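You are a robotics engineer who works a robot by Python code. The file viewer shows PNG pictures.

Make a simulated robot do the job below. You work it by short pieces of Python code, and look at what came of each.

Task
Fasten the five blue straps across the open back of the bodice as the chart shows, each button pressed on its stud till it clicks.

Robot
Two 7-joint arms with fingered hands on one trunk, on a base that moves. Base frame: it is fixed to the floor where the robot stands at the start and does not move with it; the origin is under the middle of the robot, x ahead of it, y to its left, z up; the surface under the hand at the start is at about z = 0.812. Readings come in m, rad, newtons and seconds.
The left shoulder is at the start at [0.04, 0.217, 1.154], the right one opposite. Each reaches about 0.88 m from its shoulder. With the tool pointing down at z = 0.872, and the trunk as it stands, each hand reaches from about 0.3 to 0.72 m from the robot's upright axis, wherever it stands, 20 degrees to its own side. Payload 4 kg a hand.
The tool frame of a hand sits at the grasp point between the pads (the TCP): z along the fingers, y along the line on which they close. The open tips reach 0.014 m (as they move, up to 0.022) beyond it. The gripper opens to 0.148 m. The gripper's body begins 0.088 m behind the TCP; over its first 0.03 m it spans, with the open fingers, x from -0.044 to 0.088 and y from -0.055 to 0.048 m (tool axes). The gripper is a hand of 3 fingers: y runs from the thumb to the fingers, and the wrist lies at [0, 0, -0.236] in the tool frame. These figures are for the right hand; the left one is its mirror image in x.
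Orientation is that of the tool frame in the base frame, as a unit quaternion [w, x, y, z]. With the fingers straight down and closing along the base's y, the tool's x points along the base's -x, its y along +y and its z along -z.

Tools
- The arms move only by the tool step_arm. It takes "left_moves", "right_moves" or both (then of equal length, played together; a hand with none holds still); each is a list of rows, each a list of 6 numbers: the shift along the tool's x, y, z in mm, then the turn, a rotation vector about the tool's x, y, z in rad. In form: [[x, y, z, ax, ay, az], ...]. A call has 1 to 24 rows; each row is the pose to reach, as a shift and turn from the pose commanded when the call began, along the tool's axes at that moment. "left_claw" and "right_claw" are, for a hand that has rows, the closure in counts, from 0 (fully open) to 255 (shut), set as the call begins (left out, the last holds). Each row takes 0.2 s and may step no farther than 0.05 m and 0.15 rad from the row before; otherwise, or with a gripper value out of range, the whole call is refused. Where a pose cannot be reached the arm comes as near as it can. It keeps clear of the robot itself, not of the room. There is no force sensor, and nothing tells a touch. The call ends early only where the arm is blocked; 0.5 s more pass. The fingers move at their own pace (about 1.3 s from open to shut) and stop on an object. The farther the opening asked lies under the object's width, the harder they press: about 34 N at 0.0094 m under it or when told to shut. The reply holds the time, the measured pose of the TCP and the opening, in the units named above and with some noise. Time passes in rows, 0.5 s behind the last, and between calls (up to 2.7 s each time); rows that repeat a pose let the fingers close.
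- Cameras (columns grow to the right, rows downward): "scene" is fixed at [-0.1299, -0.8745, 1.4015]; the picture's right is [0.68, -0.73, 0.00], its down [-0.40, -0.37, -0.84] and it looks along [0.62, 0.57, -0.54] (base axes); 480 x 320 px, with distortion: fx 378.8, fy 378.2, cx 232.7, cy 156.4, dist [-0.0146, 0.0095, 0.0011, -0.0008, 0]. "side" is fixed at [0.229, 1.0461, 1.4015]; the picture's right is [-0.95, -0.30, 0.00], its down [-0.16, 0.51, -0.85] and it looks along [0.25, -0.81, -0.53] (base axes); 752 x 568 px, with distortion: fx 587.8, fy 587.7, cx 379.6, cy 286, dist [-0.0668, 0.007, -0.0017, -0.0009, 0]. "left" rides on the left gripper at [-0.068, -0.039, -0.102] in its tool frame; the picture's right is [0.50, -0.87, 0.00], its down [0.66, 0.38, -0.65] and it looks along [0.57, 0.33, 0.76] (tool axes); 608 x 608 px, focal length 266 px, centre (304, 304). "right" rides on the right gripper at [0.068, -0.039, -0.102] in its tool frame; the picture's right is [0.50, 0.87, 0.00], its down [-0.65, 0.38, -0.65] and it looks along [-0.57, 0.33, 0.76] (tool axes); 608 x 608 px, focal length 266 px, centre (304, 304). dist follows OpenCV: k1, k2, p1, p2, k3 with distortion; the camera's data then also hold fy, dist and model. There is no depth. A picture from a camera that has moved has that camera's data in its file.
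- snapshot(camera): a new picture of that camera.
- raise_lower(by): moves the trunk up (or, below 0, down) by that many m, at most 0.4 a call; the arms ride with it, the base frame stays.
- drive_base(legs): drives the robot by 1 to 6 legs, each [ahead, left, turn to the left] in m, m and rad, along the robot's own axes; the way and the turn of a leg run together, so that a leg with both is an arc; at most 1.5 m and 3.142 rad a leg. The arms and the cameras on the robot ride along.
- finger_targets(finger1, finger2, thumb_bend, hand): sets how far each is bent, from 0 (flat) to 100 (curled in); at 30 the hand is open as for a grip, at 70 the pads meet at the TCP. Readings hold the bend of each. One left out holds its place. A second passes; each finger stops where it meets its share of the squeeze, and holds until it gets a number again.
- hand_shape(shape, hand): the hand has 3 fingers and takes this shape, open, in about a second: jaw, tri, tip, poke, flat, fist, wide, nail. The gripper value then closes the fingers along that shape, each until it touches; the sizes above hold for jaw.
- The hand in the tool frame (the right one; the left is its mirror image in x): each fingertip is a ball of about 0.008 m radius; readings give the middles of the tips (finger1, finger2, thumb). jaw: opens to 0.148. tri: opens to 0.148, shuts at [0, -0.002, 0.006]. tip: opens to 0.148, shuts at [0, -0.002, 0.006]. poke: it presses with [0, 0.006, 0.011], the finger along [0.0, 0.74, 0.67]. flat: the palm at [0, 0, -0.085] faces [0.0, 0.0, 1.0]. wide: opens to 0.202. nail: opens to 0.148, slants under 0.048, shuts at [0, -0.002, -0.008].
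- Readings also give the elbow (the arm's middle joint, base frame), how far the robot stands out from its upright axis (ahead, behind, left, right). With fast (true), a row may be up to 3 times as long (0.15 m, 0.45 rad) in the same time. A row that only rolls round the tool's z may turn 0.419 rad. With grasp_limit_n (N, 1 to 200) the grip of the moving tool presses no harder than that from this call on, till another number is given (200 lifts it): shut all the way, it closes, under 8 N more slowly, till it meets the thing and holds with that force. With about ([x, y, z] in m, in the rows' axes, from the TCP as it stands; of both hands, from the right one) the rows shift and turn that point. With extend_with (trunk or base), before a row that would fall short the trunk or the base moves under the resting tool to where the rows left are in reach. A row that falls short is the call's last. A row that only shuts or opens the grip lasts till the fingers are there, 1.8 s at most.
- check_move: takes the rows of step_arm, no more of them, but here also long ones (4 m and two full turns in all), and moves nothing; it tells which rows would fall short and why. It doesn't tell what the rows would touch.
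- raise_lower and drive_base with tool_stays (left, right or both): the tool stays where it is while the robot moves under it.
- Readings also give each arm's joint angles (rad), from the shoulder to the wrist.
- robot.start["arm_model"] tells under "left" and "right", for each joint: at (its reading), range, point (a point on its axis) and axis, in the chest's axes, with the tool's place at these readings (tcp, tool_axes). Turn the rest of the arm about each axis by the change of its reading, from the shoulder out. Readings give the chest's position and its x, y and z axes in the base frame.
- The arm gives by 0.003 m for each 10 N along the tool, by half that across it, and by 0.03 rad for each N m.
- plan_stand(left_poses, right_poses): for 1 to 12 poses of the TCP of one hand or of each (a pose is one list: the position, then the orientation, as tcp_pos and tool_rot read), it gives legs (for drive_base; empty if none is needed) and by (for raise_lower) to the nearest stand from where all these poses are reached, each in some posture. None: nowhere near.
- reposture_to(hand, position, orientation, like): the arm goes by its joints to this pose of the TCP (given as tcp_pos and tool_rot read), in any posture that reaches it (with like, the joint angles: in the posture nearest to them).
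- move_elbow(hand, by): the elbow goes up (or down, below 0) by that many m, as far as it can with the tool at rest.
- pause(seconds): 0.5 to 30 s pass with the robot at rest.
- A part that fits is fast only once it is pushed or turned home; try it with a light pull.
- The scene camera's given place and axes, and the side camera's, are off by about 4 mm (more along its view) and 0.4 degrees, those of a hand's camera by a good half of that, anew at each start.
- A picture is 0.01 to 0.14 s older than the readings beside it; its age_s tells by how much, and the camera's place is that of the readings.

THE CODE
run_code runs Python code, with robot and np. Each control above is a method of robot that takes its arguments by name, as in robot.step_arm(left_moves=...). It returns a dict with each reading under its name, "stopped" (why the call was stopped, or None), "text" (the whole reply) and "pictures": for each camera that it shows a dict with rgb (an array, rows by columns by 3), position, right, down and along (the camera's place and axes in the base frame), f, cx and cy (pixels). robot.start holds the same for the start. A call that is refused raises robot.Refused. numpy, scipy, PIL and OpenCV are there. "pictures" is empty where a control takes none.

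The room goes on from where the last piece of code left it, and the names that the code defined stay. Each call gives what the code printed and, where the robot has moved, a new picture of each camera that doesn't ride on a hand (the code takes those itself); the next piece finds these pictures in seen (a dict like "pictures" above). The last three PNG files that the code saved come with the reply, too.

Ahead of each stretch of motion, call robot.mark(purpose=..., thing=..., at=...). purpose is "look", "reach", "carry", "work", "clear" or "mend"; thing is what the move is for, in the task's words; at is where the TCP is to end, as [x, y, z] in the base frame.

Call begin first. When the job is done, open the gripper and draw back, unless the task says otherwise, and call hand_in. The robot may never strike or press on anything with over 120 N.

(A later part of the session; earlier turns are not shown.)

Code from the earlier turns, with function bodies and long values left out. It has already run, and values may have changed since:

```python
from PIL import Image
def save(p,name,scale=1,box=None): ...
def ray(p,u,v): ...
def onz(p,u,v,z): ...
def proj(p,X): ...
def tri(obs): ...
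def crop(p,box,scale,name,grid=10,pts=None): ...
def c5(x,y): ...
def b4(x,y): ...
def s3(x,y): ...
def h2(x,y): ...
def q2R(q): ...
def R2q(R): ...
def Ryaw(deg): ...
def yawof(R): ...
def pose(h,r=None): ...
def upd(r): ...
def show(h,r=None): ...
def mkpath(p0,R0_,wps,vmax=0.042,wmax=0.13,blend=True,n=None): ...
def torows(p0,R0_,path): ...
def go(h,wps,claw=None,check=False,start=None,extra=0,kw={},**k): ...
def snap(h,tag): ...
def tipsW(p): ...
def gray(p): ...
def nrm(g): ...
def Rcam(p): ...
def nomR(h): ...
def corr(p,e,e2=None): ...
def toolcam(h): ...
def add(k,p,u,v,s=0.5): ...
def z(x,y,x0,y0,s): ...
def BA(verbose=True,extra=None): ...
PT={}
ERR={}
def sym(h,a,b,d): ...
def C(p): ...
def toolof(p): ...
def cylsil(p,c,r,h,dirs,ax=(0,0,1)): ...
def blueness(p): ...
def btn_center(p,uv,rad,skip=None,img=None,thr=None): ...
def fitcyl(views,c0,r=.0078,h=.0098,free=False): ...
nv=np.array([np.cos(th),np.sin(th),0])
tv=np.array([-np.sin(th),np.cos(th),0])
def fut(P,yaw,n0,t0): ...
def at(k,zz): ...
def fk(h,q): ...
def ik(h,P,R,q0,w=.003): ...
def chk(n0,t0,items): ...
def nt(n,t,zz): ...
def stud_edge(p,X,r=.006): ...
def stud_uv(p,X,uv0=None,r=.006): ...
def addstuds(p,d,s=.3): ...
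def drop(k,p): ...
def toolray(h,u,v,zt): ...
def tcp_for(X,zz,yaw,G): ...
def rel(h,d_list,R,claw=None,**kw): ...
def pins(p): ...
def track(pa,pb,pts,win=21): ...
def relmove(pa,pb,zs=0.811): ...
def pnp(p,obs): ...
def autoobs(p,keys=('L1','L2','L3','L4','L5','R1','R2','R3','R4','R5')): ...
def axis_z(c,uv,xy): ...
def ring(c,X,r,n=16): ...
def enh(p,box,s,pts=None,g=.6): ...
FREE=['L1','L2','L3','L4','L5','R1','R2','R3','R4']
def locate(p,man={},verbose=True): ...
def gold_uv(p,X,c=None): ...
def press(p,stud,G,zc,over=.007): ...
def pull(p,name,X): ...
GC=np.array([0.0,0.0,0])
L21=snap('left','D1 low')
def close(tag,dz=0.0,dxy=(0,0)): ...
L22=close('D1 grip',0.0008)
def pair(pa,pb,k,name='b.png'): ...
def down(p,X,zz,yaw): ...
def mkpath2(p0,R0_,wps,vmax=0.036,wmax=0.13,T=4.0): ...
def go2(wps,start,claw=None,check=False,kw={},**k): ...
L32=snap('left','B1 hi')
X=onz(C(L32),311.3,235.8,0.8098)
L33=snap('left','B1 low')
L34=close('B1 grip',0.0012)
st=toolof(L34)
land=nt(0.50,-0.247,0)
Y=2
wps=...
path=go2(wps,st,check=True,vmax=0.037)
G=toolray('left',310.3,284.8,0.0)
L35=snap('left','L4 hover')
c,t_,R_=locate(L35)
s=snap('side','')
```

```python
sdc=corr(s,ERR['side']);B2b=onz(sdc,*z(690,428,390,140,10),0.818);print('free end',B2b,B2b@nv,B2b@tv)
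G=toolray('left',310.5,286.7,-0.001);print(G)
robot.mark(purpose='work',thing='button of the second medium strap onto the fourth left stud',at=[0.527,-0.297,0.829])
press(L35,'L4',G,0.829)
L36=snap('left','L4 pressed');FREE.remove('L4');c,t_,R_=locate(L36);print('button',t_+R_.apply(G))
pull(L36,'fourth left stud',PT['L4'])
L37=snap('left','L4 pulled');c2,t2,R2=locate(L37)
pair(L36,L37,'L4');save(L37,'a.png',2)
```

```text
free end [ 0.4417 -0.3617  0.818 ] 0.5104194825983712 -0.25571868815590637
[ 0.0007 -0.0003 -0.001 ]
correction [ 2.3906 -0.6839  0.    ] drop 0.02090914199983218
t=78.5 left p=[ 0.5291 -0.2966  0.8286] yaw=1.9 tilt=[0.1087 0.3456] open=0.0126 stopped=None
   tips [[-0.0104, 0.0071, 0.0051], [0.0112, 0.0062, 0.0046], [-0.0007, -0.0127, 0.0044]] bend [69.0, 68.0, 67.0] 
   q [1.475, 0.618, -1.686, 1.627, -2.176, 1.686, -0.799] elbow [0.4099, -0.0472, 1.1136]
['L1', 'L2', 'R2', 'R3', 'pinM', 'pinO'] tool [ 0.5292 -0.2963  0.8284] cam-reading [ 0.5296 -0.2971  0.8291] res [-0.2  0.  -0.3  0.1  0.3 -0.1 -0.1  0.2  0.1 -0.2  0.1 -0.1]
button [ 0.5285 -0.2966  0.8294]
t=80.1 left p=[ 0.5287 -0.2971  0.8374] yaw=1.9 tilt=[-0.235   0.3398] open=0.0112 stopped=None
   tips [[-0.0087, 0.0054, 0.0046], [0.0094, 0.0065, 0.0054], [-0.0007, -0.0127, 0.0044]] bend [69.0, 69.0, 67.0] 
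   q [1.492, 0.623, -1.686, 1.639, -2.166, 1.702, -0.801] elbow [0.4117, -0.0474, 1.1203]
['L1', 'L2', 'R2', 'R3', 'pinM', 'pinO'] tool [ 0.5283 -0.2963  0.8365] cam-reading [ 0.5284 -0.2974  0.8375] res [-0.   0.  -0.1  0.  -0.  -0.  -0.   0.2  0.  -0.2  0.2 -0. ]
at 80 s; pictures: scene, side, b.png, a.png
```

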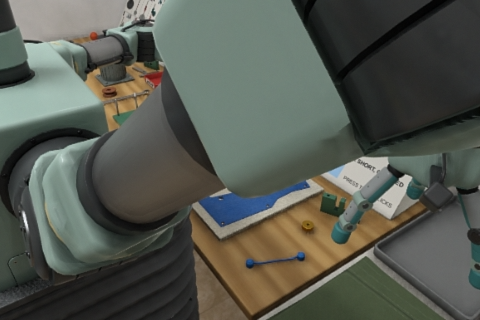

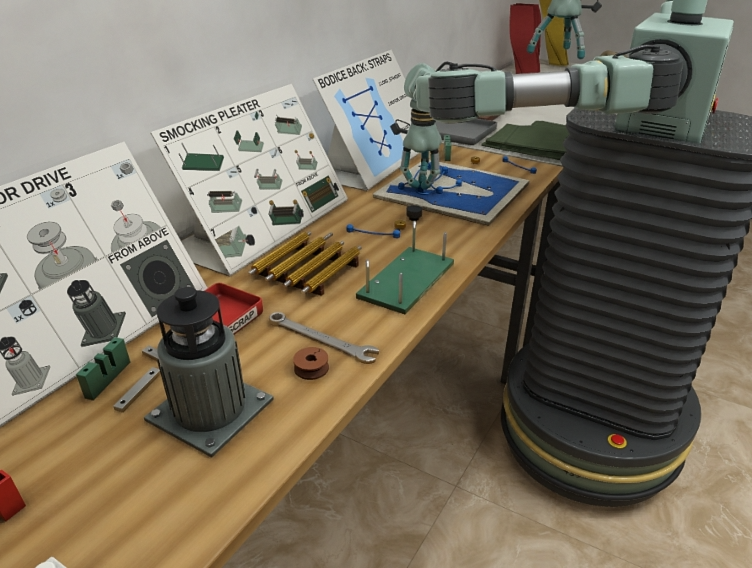

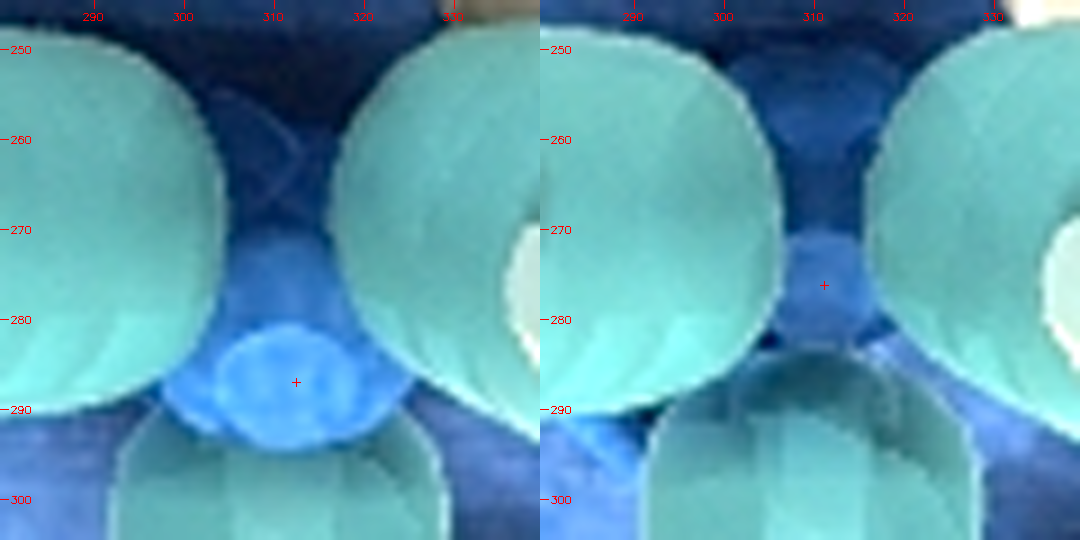

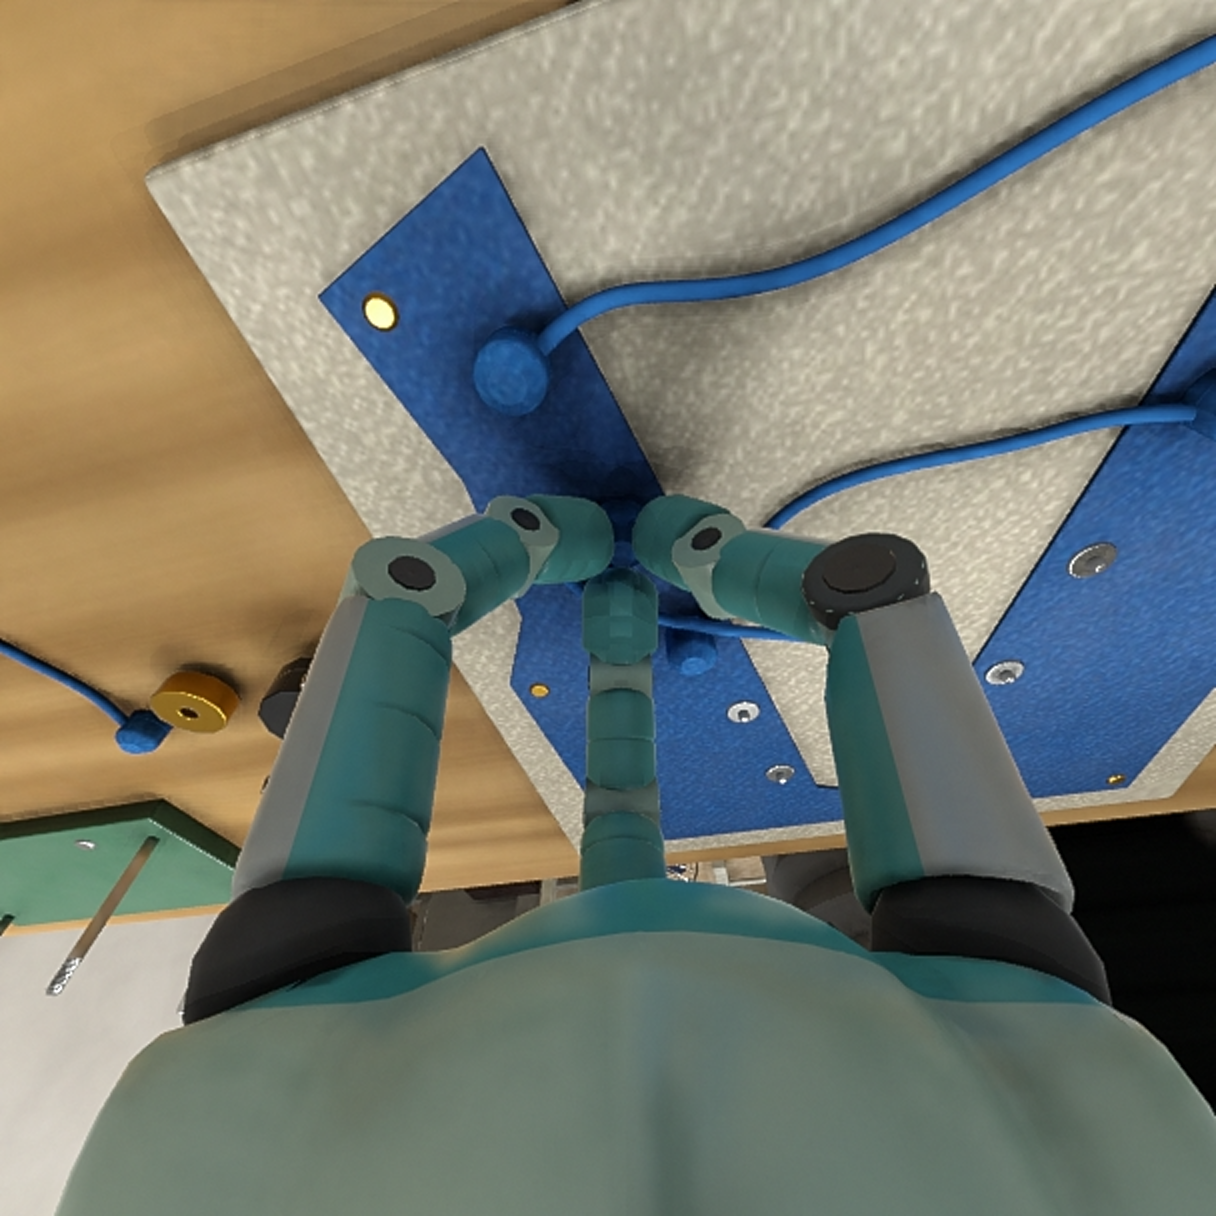

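```python
robot.mark(purpose='reach',thing='free button of the second medium strap',at=[0.442,-0.362,0.828])
st=(L37['t'],L37['TR'])
r=go2([(st[0]+[-0.002,-0.002,0.04],Ryaw(2)),tcp_for(B2b,0.866,-4,GC)],st,claw=204,T=2.5,vmax=0.03,kw=dict(grasp_limit_n=20))
L38=snap('left','B2 hi');c,t_,R_=locate(L38)
crop(L38,(260,190,360,290),10,'b.png',pts=[proj(c,B2b)]);save(L38,'a.png',2)
```

```text
t=82.4 left p=[ 0.4411 -0.3633  0.8665] yaw=-4.1 tilt=[-0.1104  0.1187] open=0.0291 stopped=None
   tips [[-0.0187, 0.0108, 0.0059], [0.0193, 0.011, 0.0067], [0.0003, -0.0229, 0.0057]] bend [62.0, 62.0, 62.0] 
   q [1.52, 0.515, -1.644, 1.902, -2.21, 1.801, -0.583] elbow [0.4215, -0.0866, 1.128]
['L1', 'L2', 'R1', 'R3', 'pin', 'pinN'] tool [ 0.442 -0.363  0.865] cam-reading [ 0.4416 -0.3651  0.8656] res [ 0.2 -0.  -0.   0.1 -0.1 -0.4 -0.3 -0.  -0.  -0.   0.2  0.2]
at 82 s; pictures: scene, side, b.png, a.png
```

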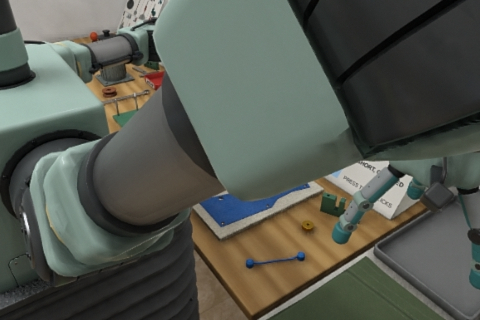

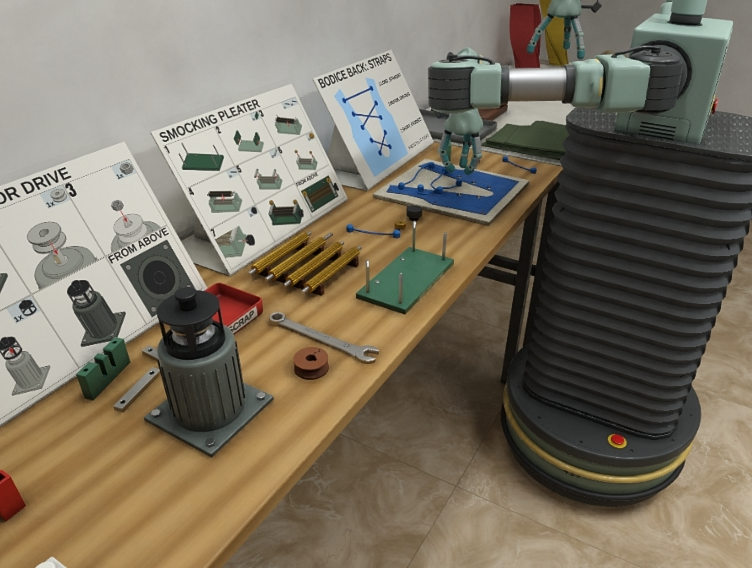

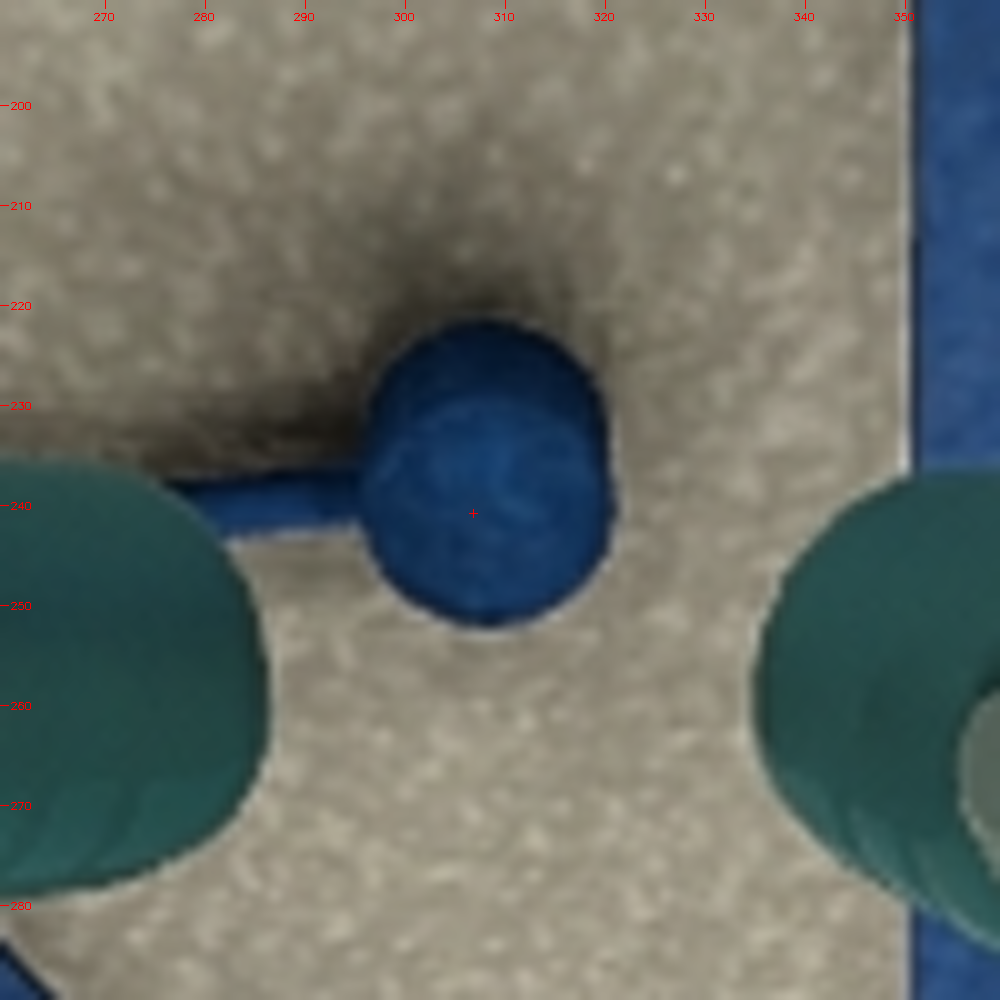

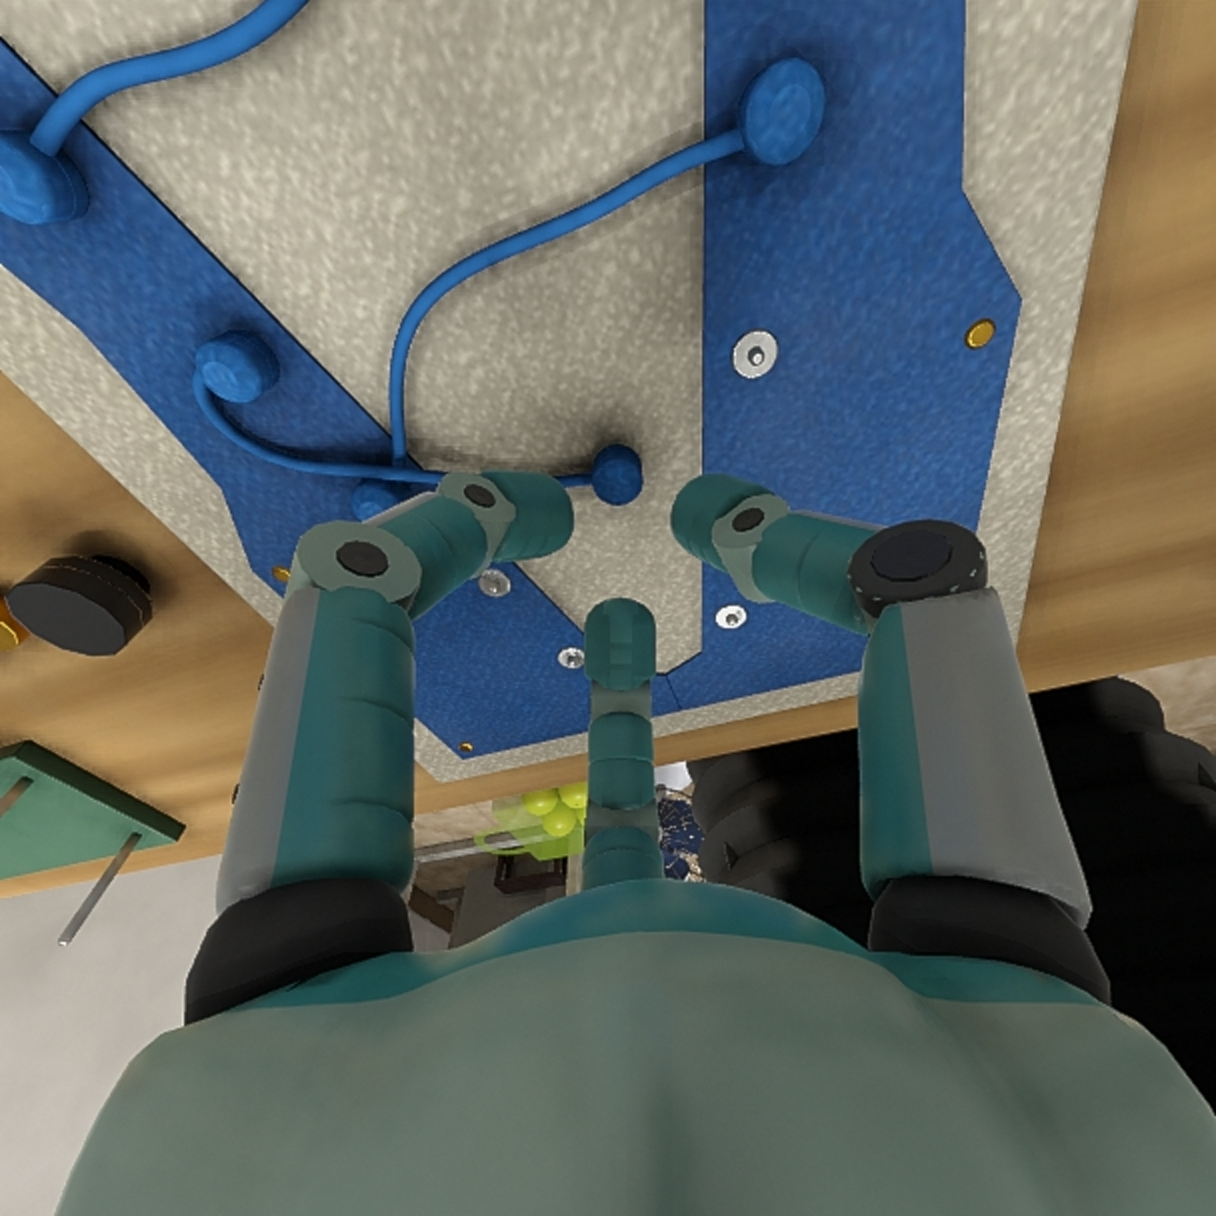

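```python
X=onz(c,308.3,240.4,0.8222);print(X)
down(L38,X,0.8272,-10)
L39=snap('left','B2 low');c,t_,R_=locate(L39);off=R_.inv().apply(X-t_);print('offset',off)
crop(L39,(260,230,360,330),10,'a.png',pts=[proj(c,X)])
def close(tag,dz=0.0,dxy=(0,0)):
    TR=pose('left')[1];d=np.r_[dxy,dz]
    r=rel('left',[d,d,d],TR,claw=255,grasp_limit_n=20)
    p=snap('left',tag);print(toolof(p)[0]);return p
if np.linalg.norm(off[:2])<.003 and .003<off[2]<.0065:
    L40=close('B2 grip',0.0)
    Image.fromarray(np.hstack([enh(p,(280,245,340,305),10,g=.8) for p in (L40,L22)])).save('b.png')
```

```text
[ 0.4433 -0.3638  0.8222]
t=83.7 left p=[ 0.4437 -0.363   0.8293] yaw=-9.9 tilt=[-0.1142  0.0099] open=0.0291 stopped=None
   tips [[-0.0187, 0.0108, 0.0059], [0.0193, 0.011, 0.0067], [0.0003, -0.0229, 0.0057]] bend [62.0, 62.0, 62.0] 
   q [1.464, 0.508, -1.688, 1.873, -2.243, 1.726, -0.661] elbow [0.4213, -0.0875, 1.1082]
['L2', 'R1', 'R3', 'pin', 'pinN'] tool [ 0.4438 -0.3634  0.8283] cam-reading [ 0.4427 -0.3657  0.8279] res [-0.1  0.1 -0.2 -0.3 -0.2 -0.3  0.3  0.   0.2  0.4]
offset [ 0.0005 -0.0004  0.0061]
t=85.4 left p=[ 0.4436 -0.363   0.8292] yaw=-9.9 tilt=[-0.1142  0.0099] open=0.0098 stopped=None
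   tips [[-0.011, 0.0055, 0.0051], [0.0125, 0.008, 0.0052], [0.0, -0.0085, 0.0045]] bend [68.0, 67.0, 68.0] 
   q [1.463, 0.508, -1.688, 1.873, -2.243, 1.726, -0.66] elbow [0.4213, -0.0875, 1.1082]
[ 0.4426 -0.3656  0.8277]
at 85 s; pictures: scene, side, a.png, b.png
```

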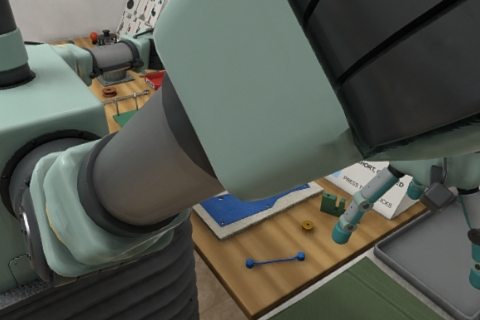

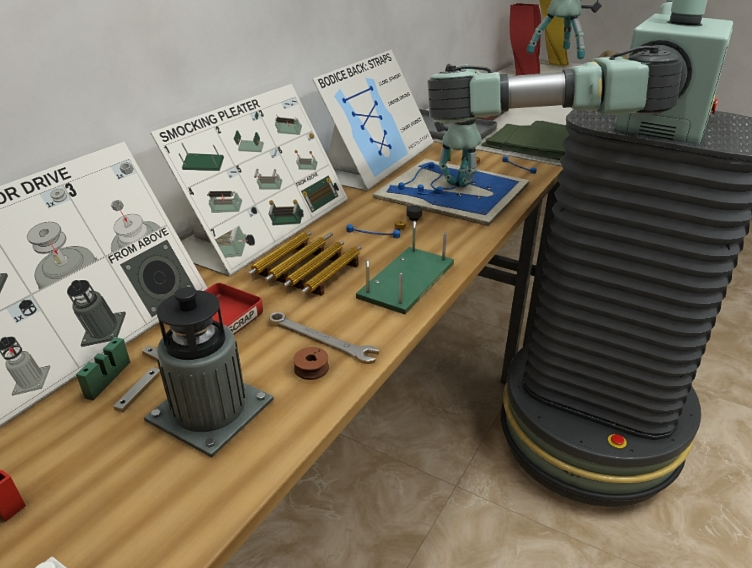

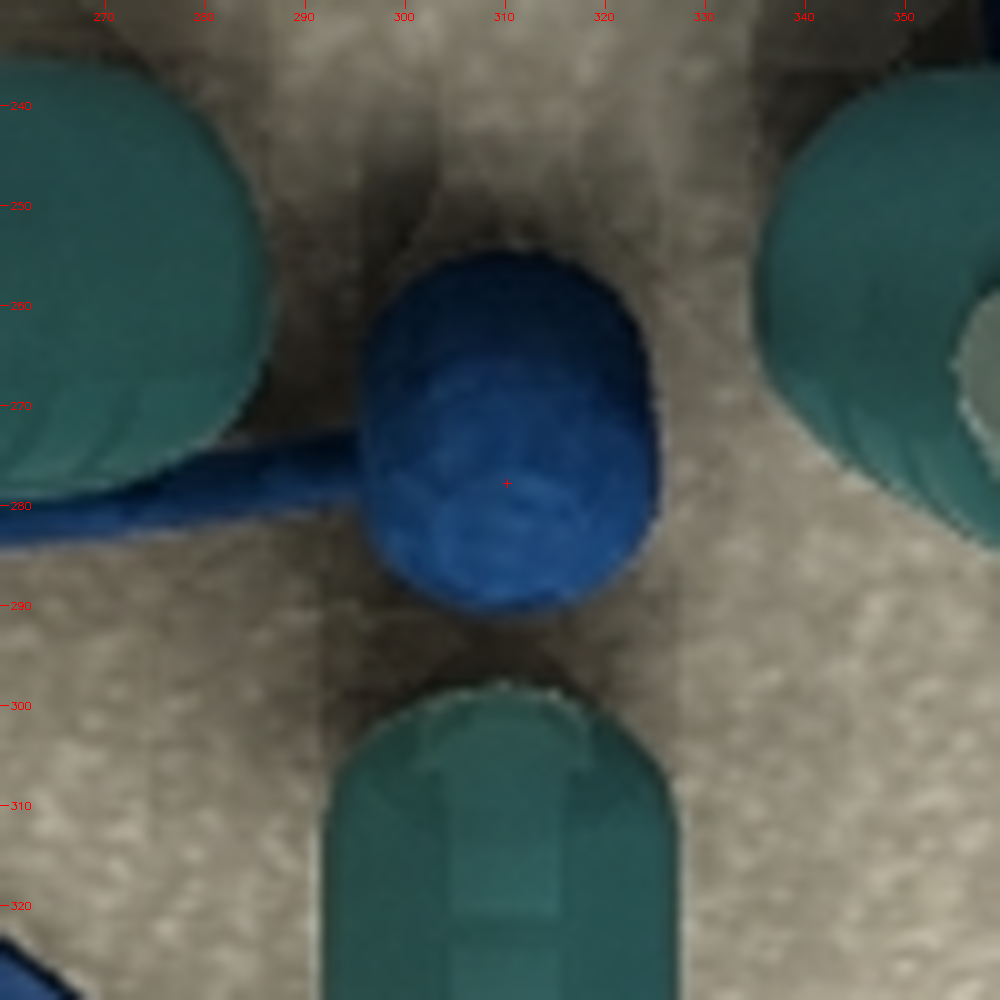

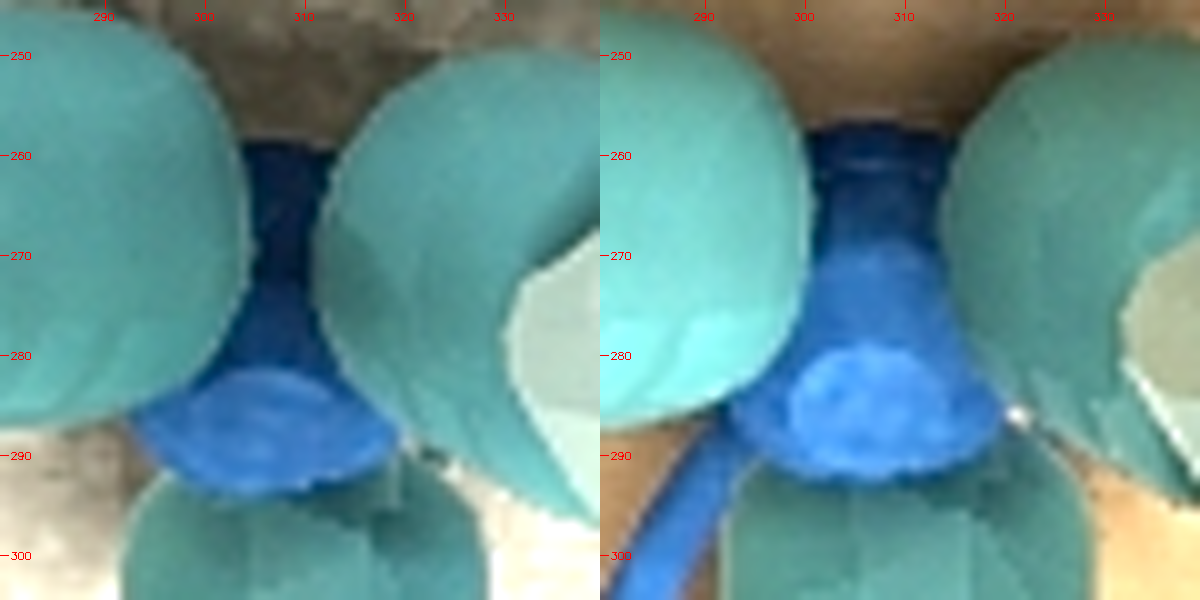

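```python
robot.mark(purpose='carry',thing='free button of the second medium strap',at=[0.4505,-0.4136,0.829])
G=toolray('left',306.2,287.5,0.0014);print(G)
st=(L39['t'],L39['TR']);Y=-10
tg=tcp_for(PT['R3'],0.852,Y,G)
r=go2([(st[0]+[0,-0.002,0.024],st[1]),tg],st,T=2.5,vmax=0.022)
L41=snap('left','R3 hover');c,t_,R_=locate(L41);print('button',t_+R_.apply(G),PT['R3'])
crop(L41,(260,210,360,310),10,'b.png',pts=ring(c,PT['R3'],.0064));save(L41,'a.png',2)
```

```text
[0.0017 0.0027 0.0014]
t=87.1 left p=[ 0.4525 -0.416   0.8535] yaw=-10.1 tilt=[-0.1041  0.1242] open=0.0098 stopped=None
   tips [[-0.011, 0.0055, 0.0051], [0.0125, 0.008, 0.0052], [0.0, -0.0085, 0.0045]] bend [68.0, 67.0, 68.0] 
   q [1.51, 0.368, -1.669, 1.744, -2.194, 1.761, -0.681] elbow [0.4289, -0.1397, 1.1235]
['L1', 'R3', 'pinM', 'pinN'] tool [ 0.4511 -0.4157  0.8515] cam-reading [ 0.4511 -0.4164  0.8515] res [ 0.1 -0.1 -0.   0.1 -0.1 -0.1  0.   0. ]
button [ 0.4499 -0.4128  0.8501] [ 0.4505 -0.4136  0.8131]
at 87 s; pictures: scene, side, b.png, a.png
```

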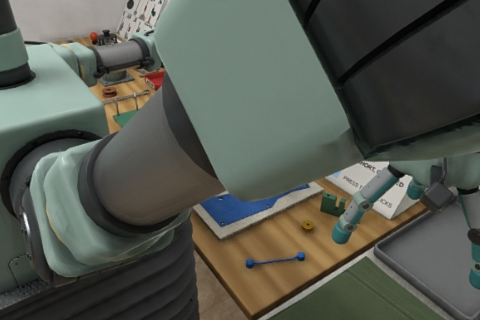

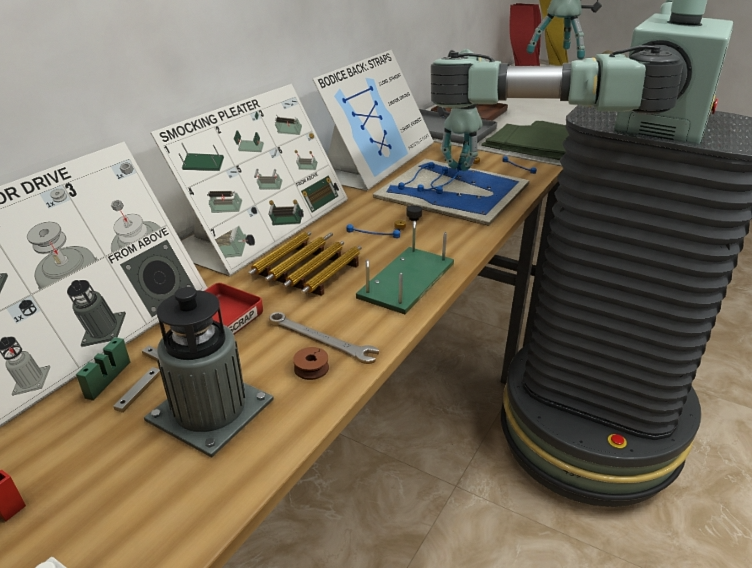

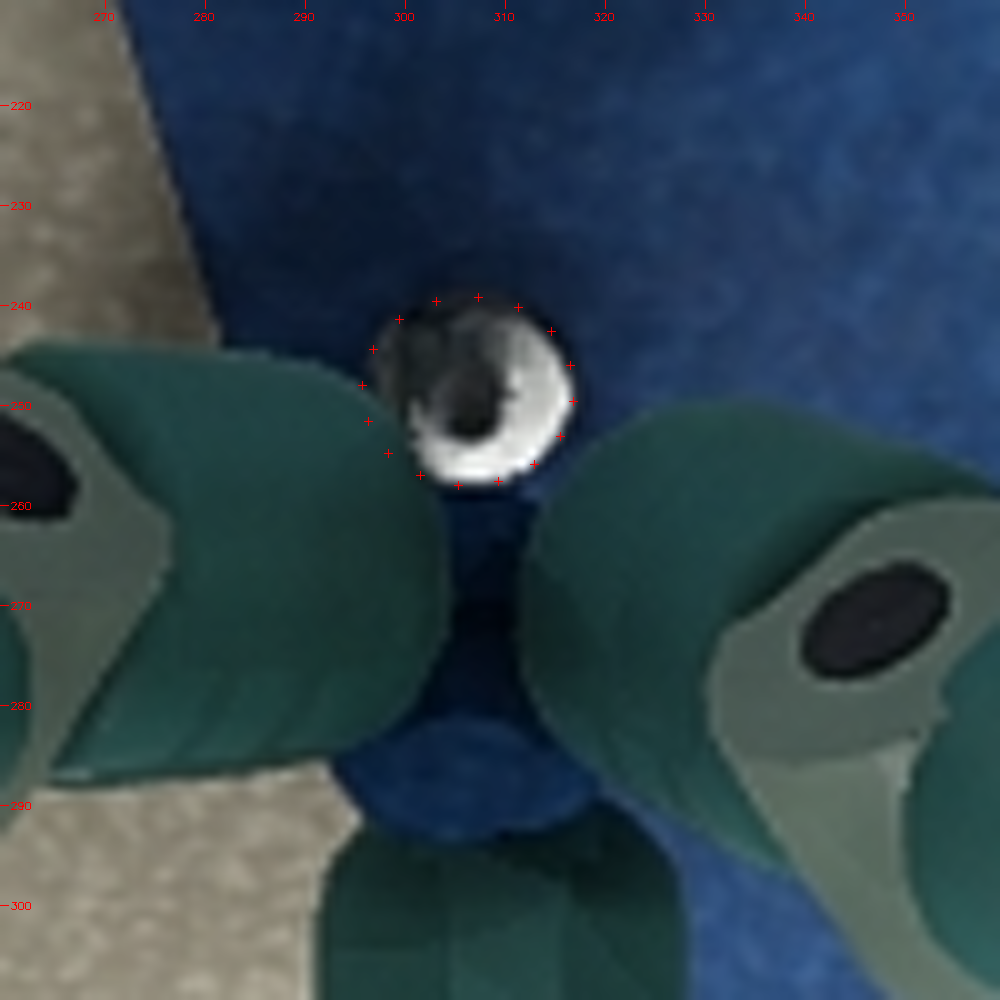

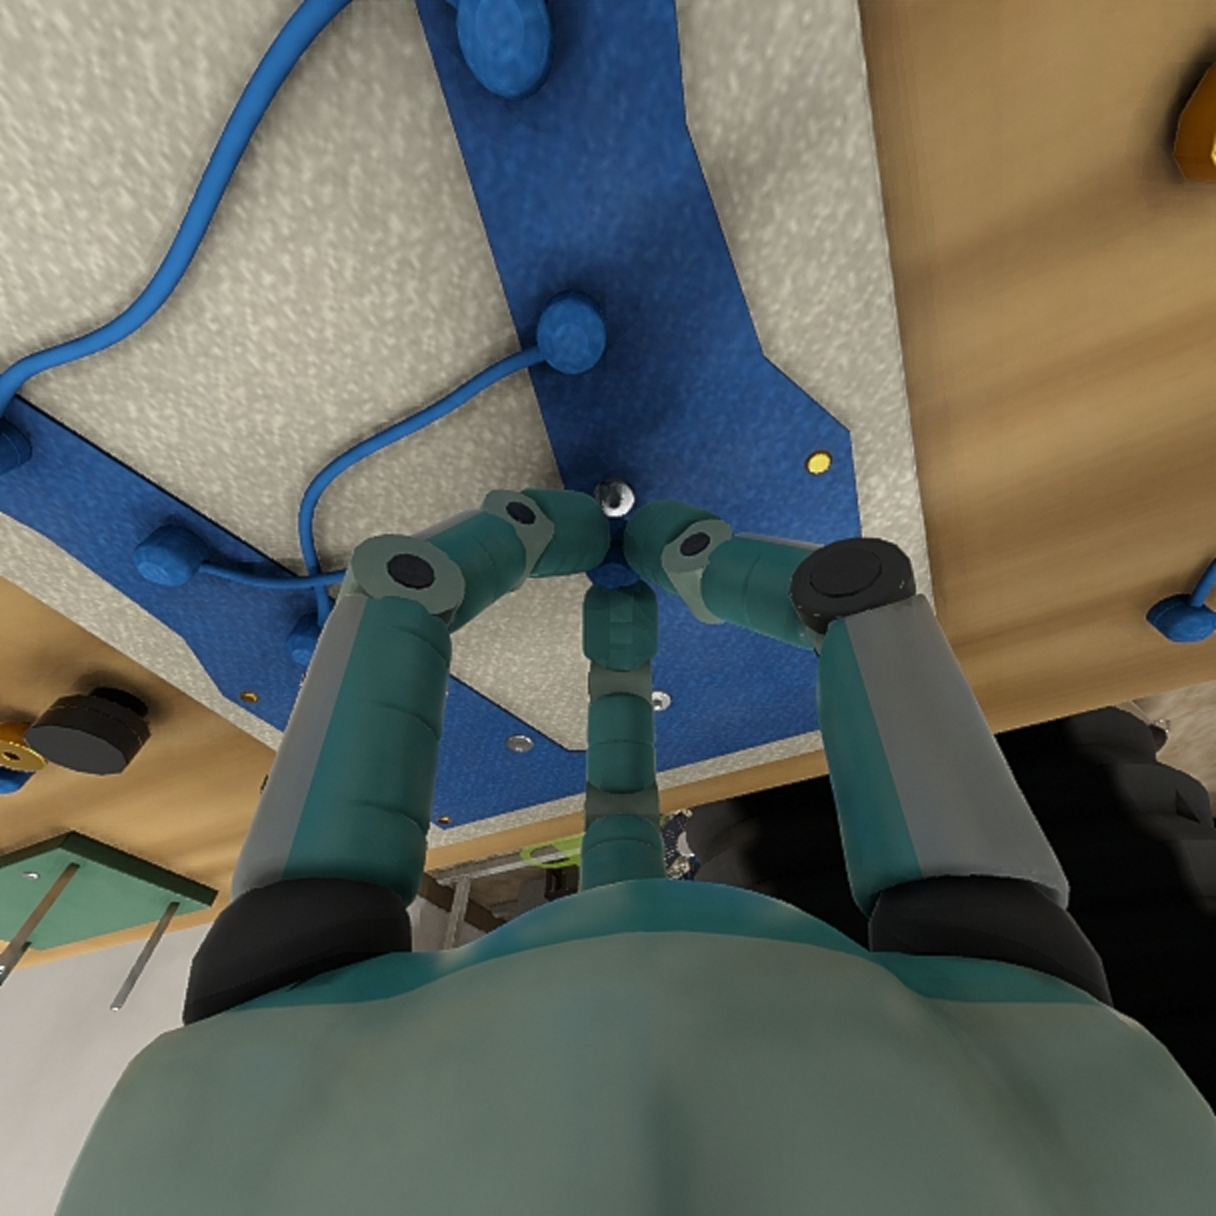

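```python
def press(p,stud,G,zc,over=.007):
    t_,R_=p['t'],p['TR'];b=t_+R_.apply(G);dx=np.r_[(PT[stud]-b)[:2],0]+[-.0003,.0004,0];h=t_[2]-zc
    print('correction',dx*1000,'drop',h)
    zs=[.2*h,.5*h,h-.005,h-.002,h+.001,h+.004,h+over,h+over];fs=[.5,.9,1,1,1,1,1,1]
    return rel('left',[dx*f-[0,0,q] for f,q in zip(fs,zs)],R_,grasp_limit_n=20)
robot.mark(purpose='work',thing='button of the second medium strap onto the third right stud',at=[0.4517,-0.4165,0.829])
press(L41,'R3',G,0.830)
L42=snap('left','R3 pressed');FREE.remove('R3');c,t_,R_=locate(L42);print('button',t_+R_.apply(G))
pull(L42,'third right stud',PT['R3'])
L43=snap('left','R3 pulled');c2,t2,R2=locate(L43)
pair(L42,L43,'R3')
```

```text
correction [ 0.3384 -0.4301  0.    ] drop 0.021519181946150656
t=88.9 left p=[ 0.4527 -0.4164  0.8305] yaw=-10.3 tilt=[ 0.2282 -0.0206] open=0.0105 stopped=None
   tips [[-0.011, 0.0055, 0.0051], [0.0125, 0.008, 0.0052], [0.0, -0.0085, 0.0045]] bend [68.0, 68.0, 68.0] 
   q [1.47, 0.361, -1.686, 1.719, -2.22, 1.723, -0.674] elbow [0.4289, -0.1393, 1.1073]
['L1', 'pinM', 'pinN'] tool [ 0.4518 -0.4169  0.8289] cam-reading [ 0.4513 -0.418   0.8299] res [-0.1  0.1  0.  -0.2  0.   0. ]
button [ 0.4506 -0.414   0.8275]
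t=90.3 left p=[ 0.4525 -0.4157  0.8391] yaw=-10.2 tilt=[0.0102 0.1141] open=0.0111 stopped=None
   tips [[-0.0091, 0.0057, 0.0037], [0.0104, 0.0064, 0.0048], [0.0007, -0.0101, 0.0046]] bend [69.0, 69.0, 68.0] 
   q [1.485, 0.365, -1.682, 1.733, -2.21, 1.735, -0.674] elbow [0.4282, -0.1362, 1.1152]
['L1', 'pinM', 'pinN'] tool [ 0.4516 -0.4158  0.8365] cam-reading [ 0.4526 -0.4163  0.8371] res [ 0.2  0.1 -0.1 -0.2 -0.   0.1]
at 90 s; pictures: scene, side, b.png
```

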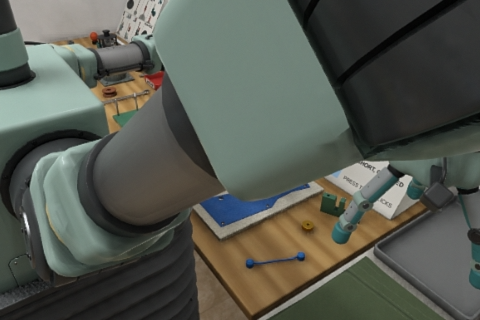

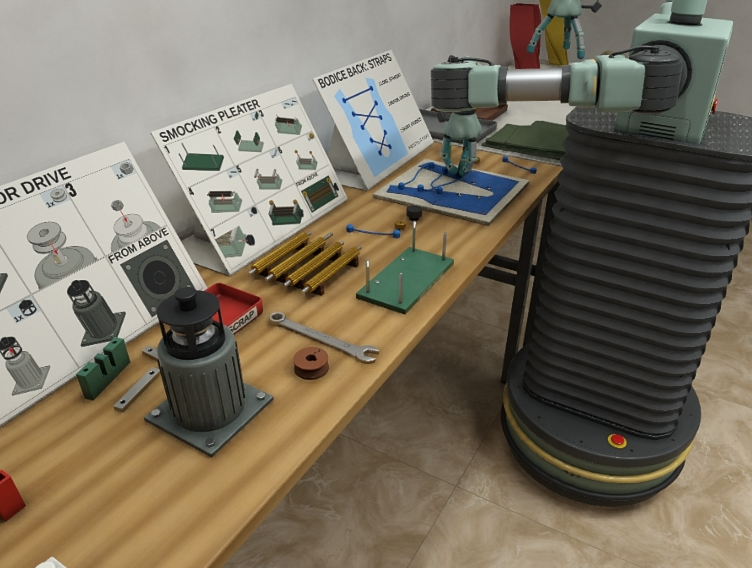

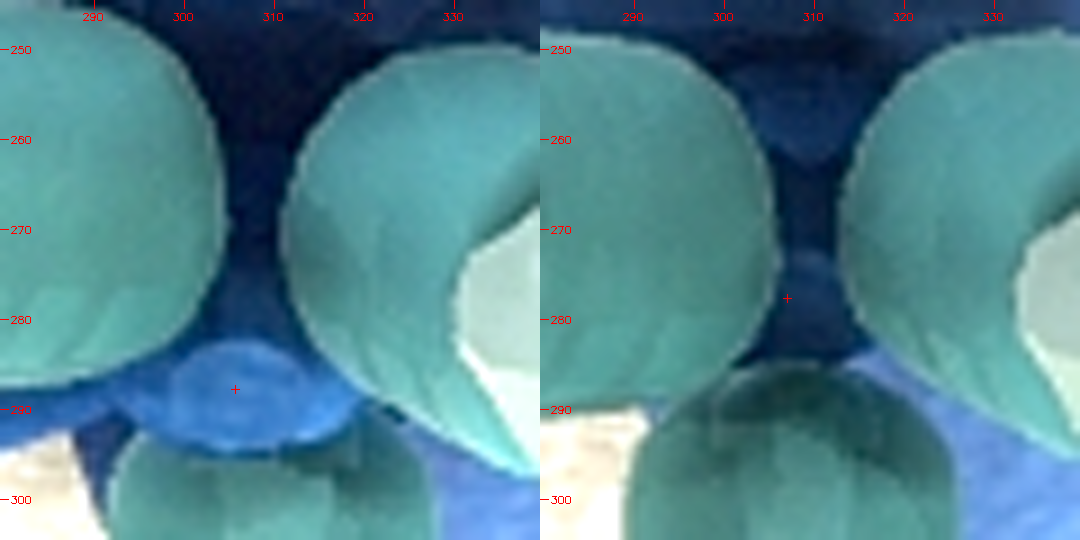

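```python
robot.mark(purpose='reach',thing='button of a short blue strap',at=[0.267,-0.547,0.816])
st=(L43['t'],L43['TR'])
A1=PT['A1']+[0.001,-0.002,0]
wps=[(st[0]+[-0.003,-0.002,0.042],Ryaw(-10)),(np.r_[A1[:2],0.878]+[0.02,0.015,0],Ryaw(-10)),(np.r_[A1[:2],0.858],Ryaw(-10))]
go2(wps,st,check=True,T=2.5,vmax=0.04)
r=go2(wps,st,claw=204,T=2.5,vmax=0.04,kw=dict(grasp_limit_n=20))
L44=snap('left','A1 hi');print(toolof(L44)[0])
crop(L44,(260,190,360,290),10,'b.png',pts=[proj(C(L44),PT['A1'])]);save(L44,'a.png',2)
```

```text
10 every row is in reach
t=92.9 left p=[ 0.2678 -0.548   0.8572] yaw=-10.2 tilt=[0.0204 0.2283] open=0.0288 stopped=None
   tips [[-0.0204, 0.012, 0.0055], [0.0202, 0.0108, 0.0059], [-0.0001, -0.0224, 0.0063]] bend [62.0, 62.0, 62.0] 
   q [1.452, -0.091, -1.632, 1.854, -2.307, 1.894, -0.176] elbow [0.3993, -0.3029, 1.1045]
[ 0.2674 -0.5494  0.8565]
at 93 s; pictures: scene, side, b.png, a.png
```

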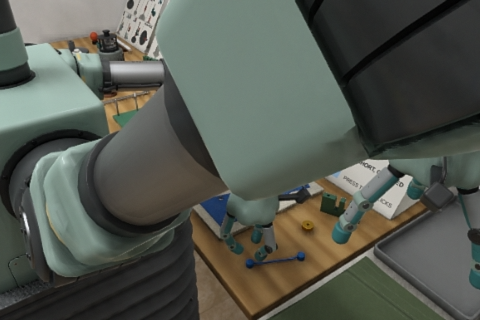

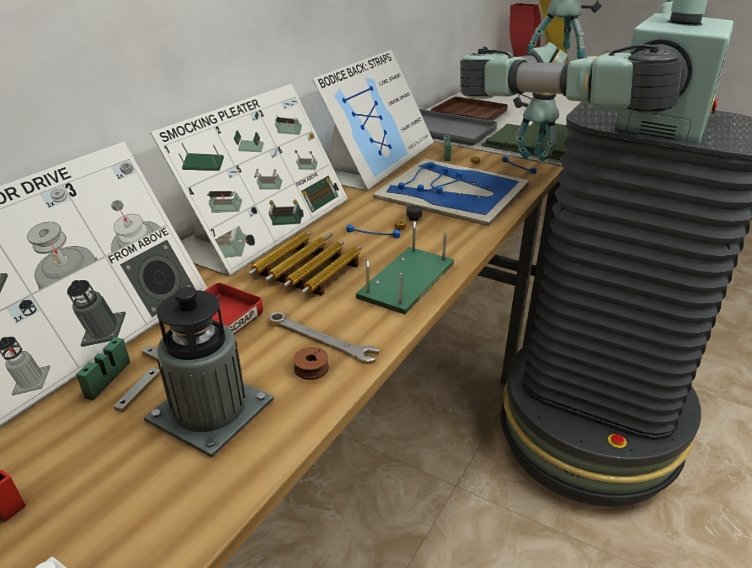

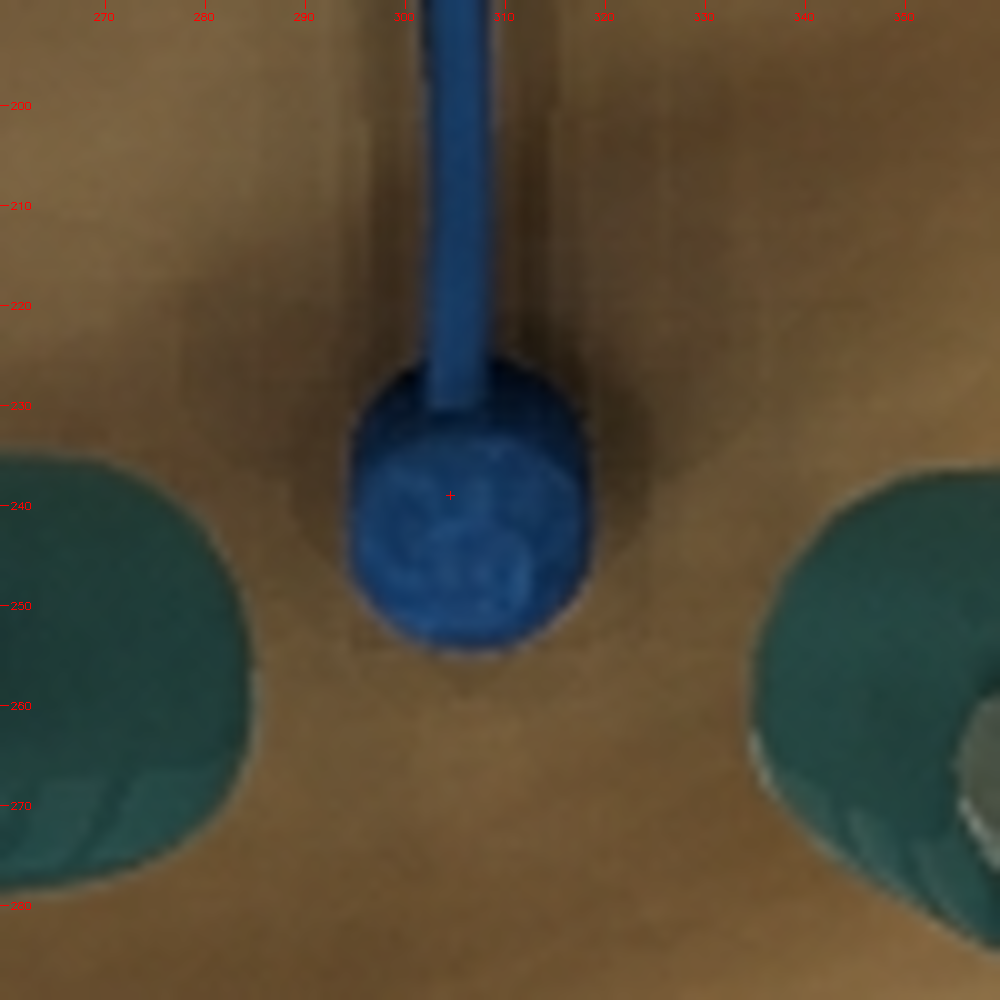

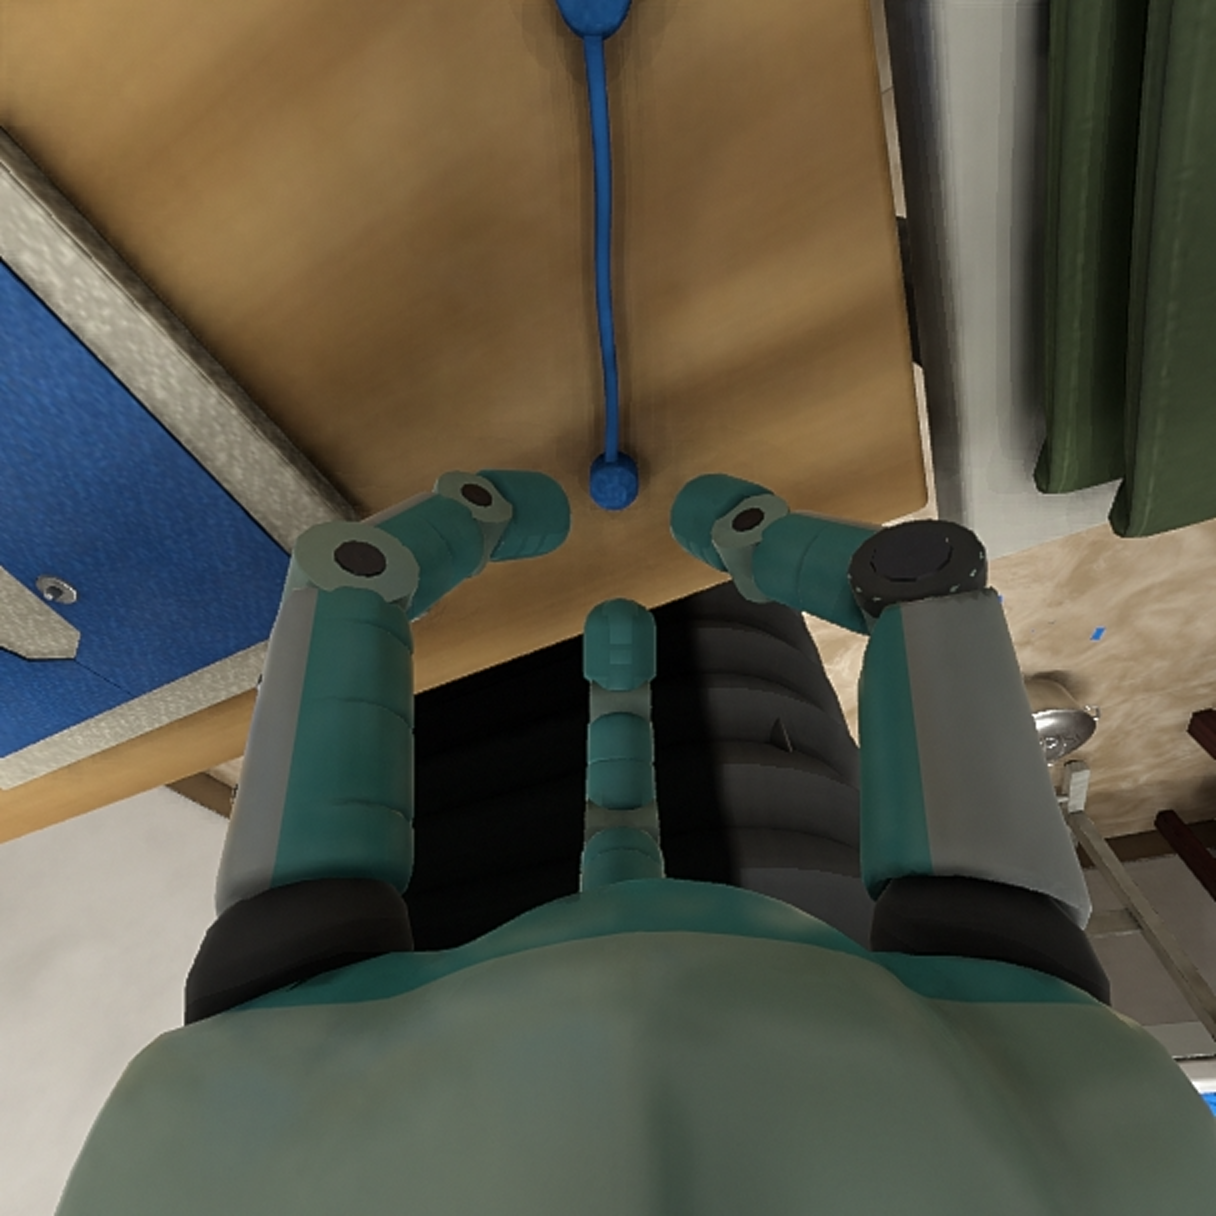

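```python
X=onz(C(L44),306.5,243.3,0.8095);print(X)
down(L44,X,0.8138,-10)
L45=snap('left','A1 low');print(toolof(L45)[0])
Image.fromarray(np.hstack([enh(p,(280,245,340,305),10,g=.8) for p in (L45,L21)])).save('b.png')
```

```text
[ 0.2662 -0.5467  0.8095]
t=94.5 left p=[ 0.2669 -0.5472  0.8154] yaw=-10.2 tilt=[0.0204 0.2283] open=0.0288 stopped=None
   tips [[-0.0204, 0.012, 0.0055], [0.0202, 0.0108, 0.0059], [-0.0001, -0.0224, 0.0063]] bend [62.0, 62.0, 62.0] 
   q [1.379, -0.084, -1.702, 1.836, -2.363, 1.833, -0.157] elbow [0.3925, -0.2963, 1.0759]
[ 0.2663 -0.5467  0.8144]
at 94 s; pictures: scene, side, b.png
```

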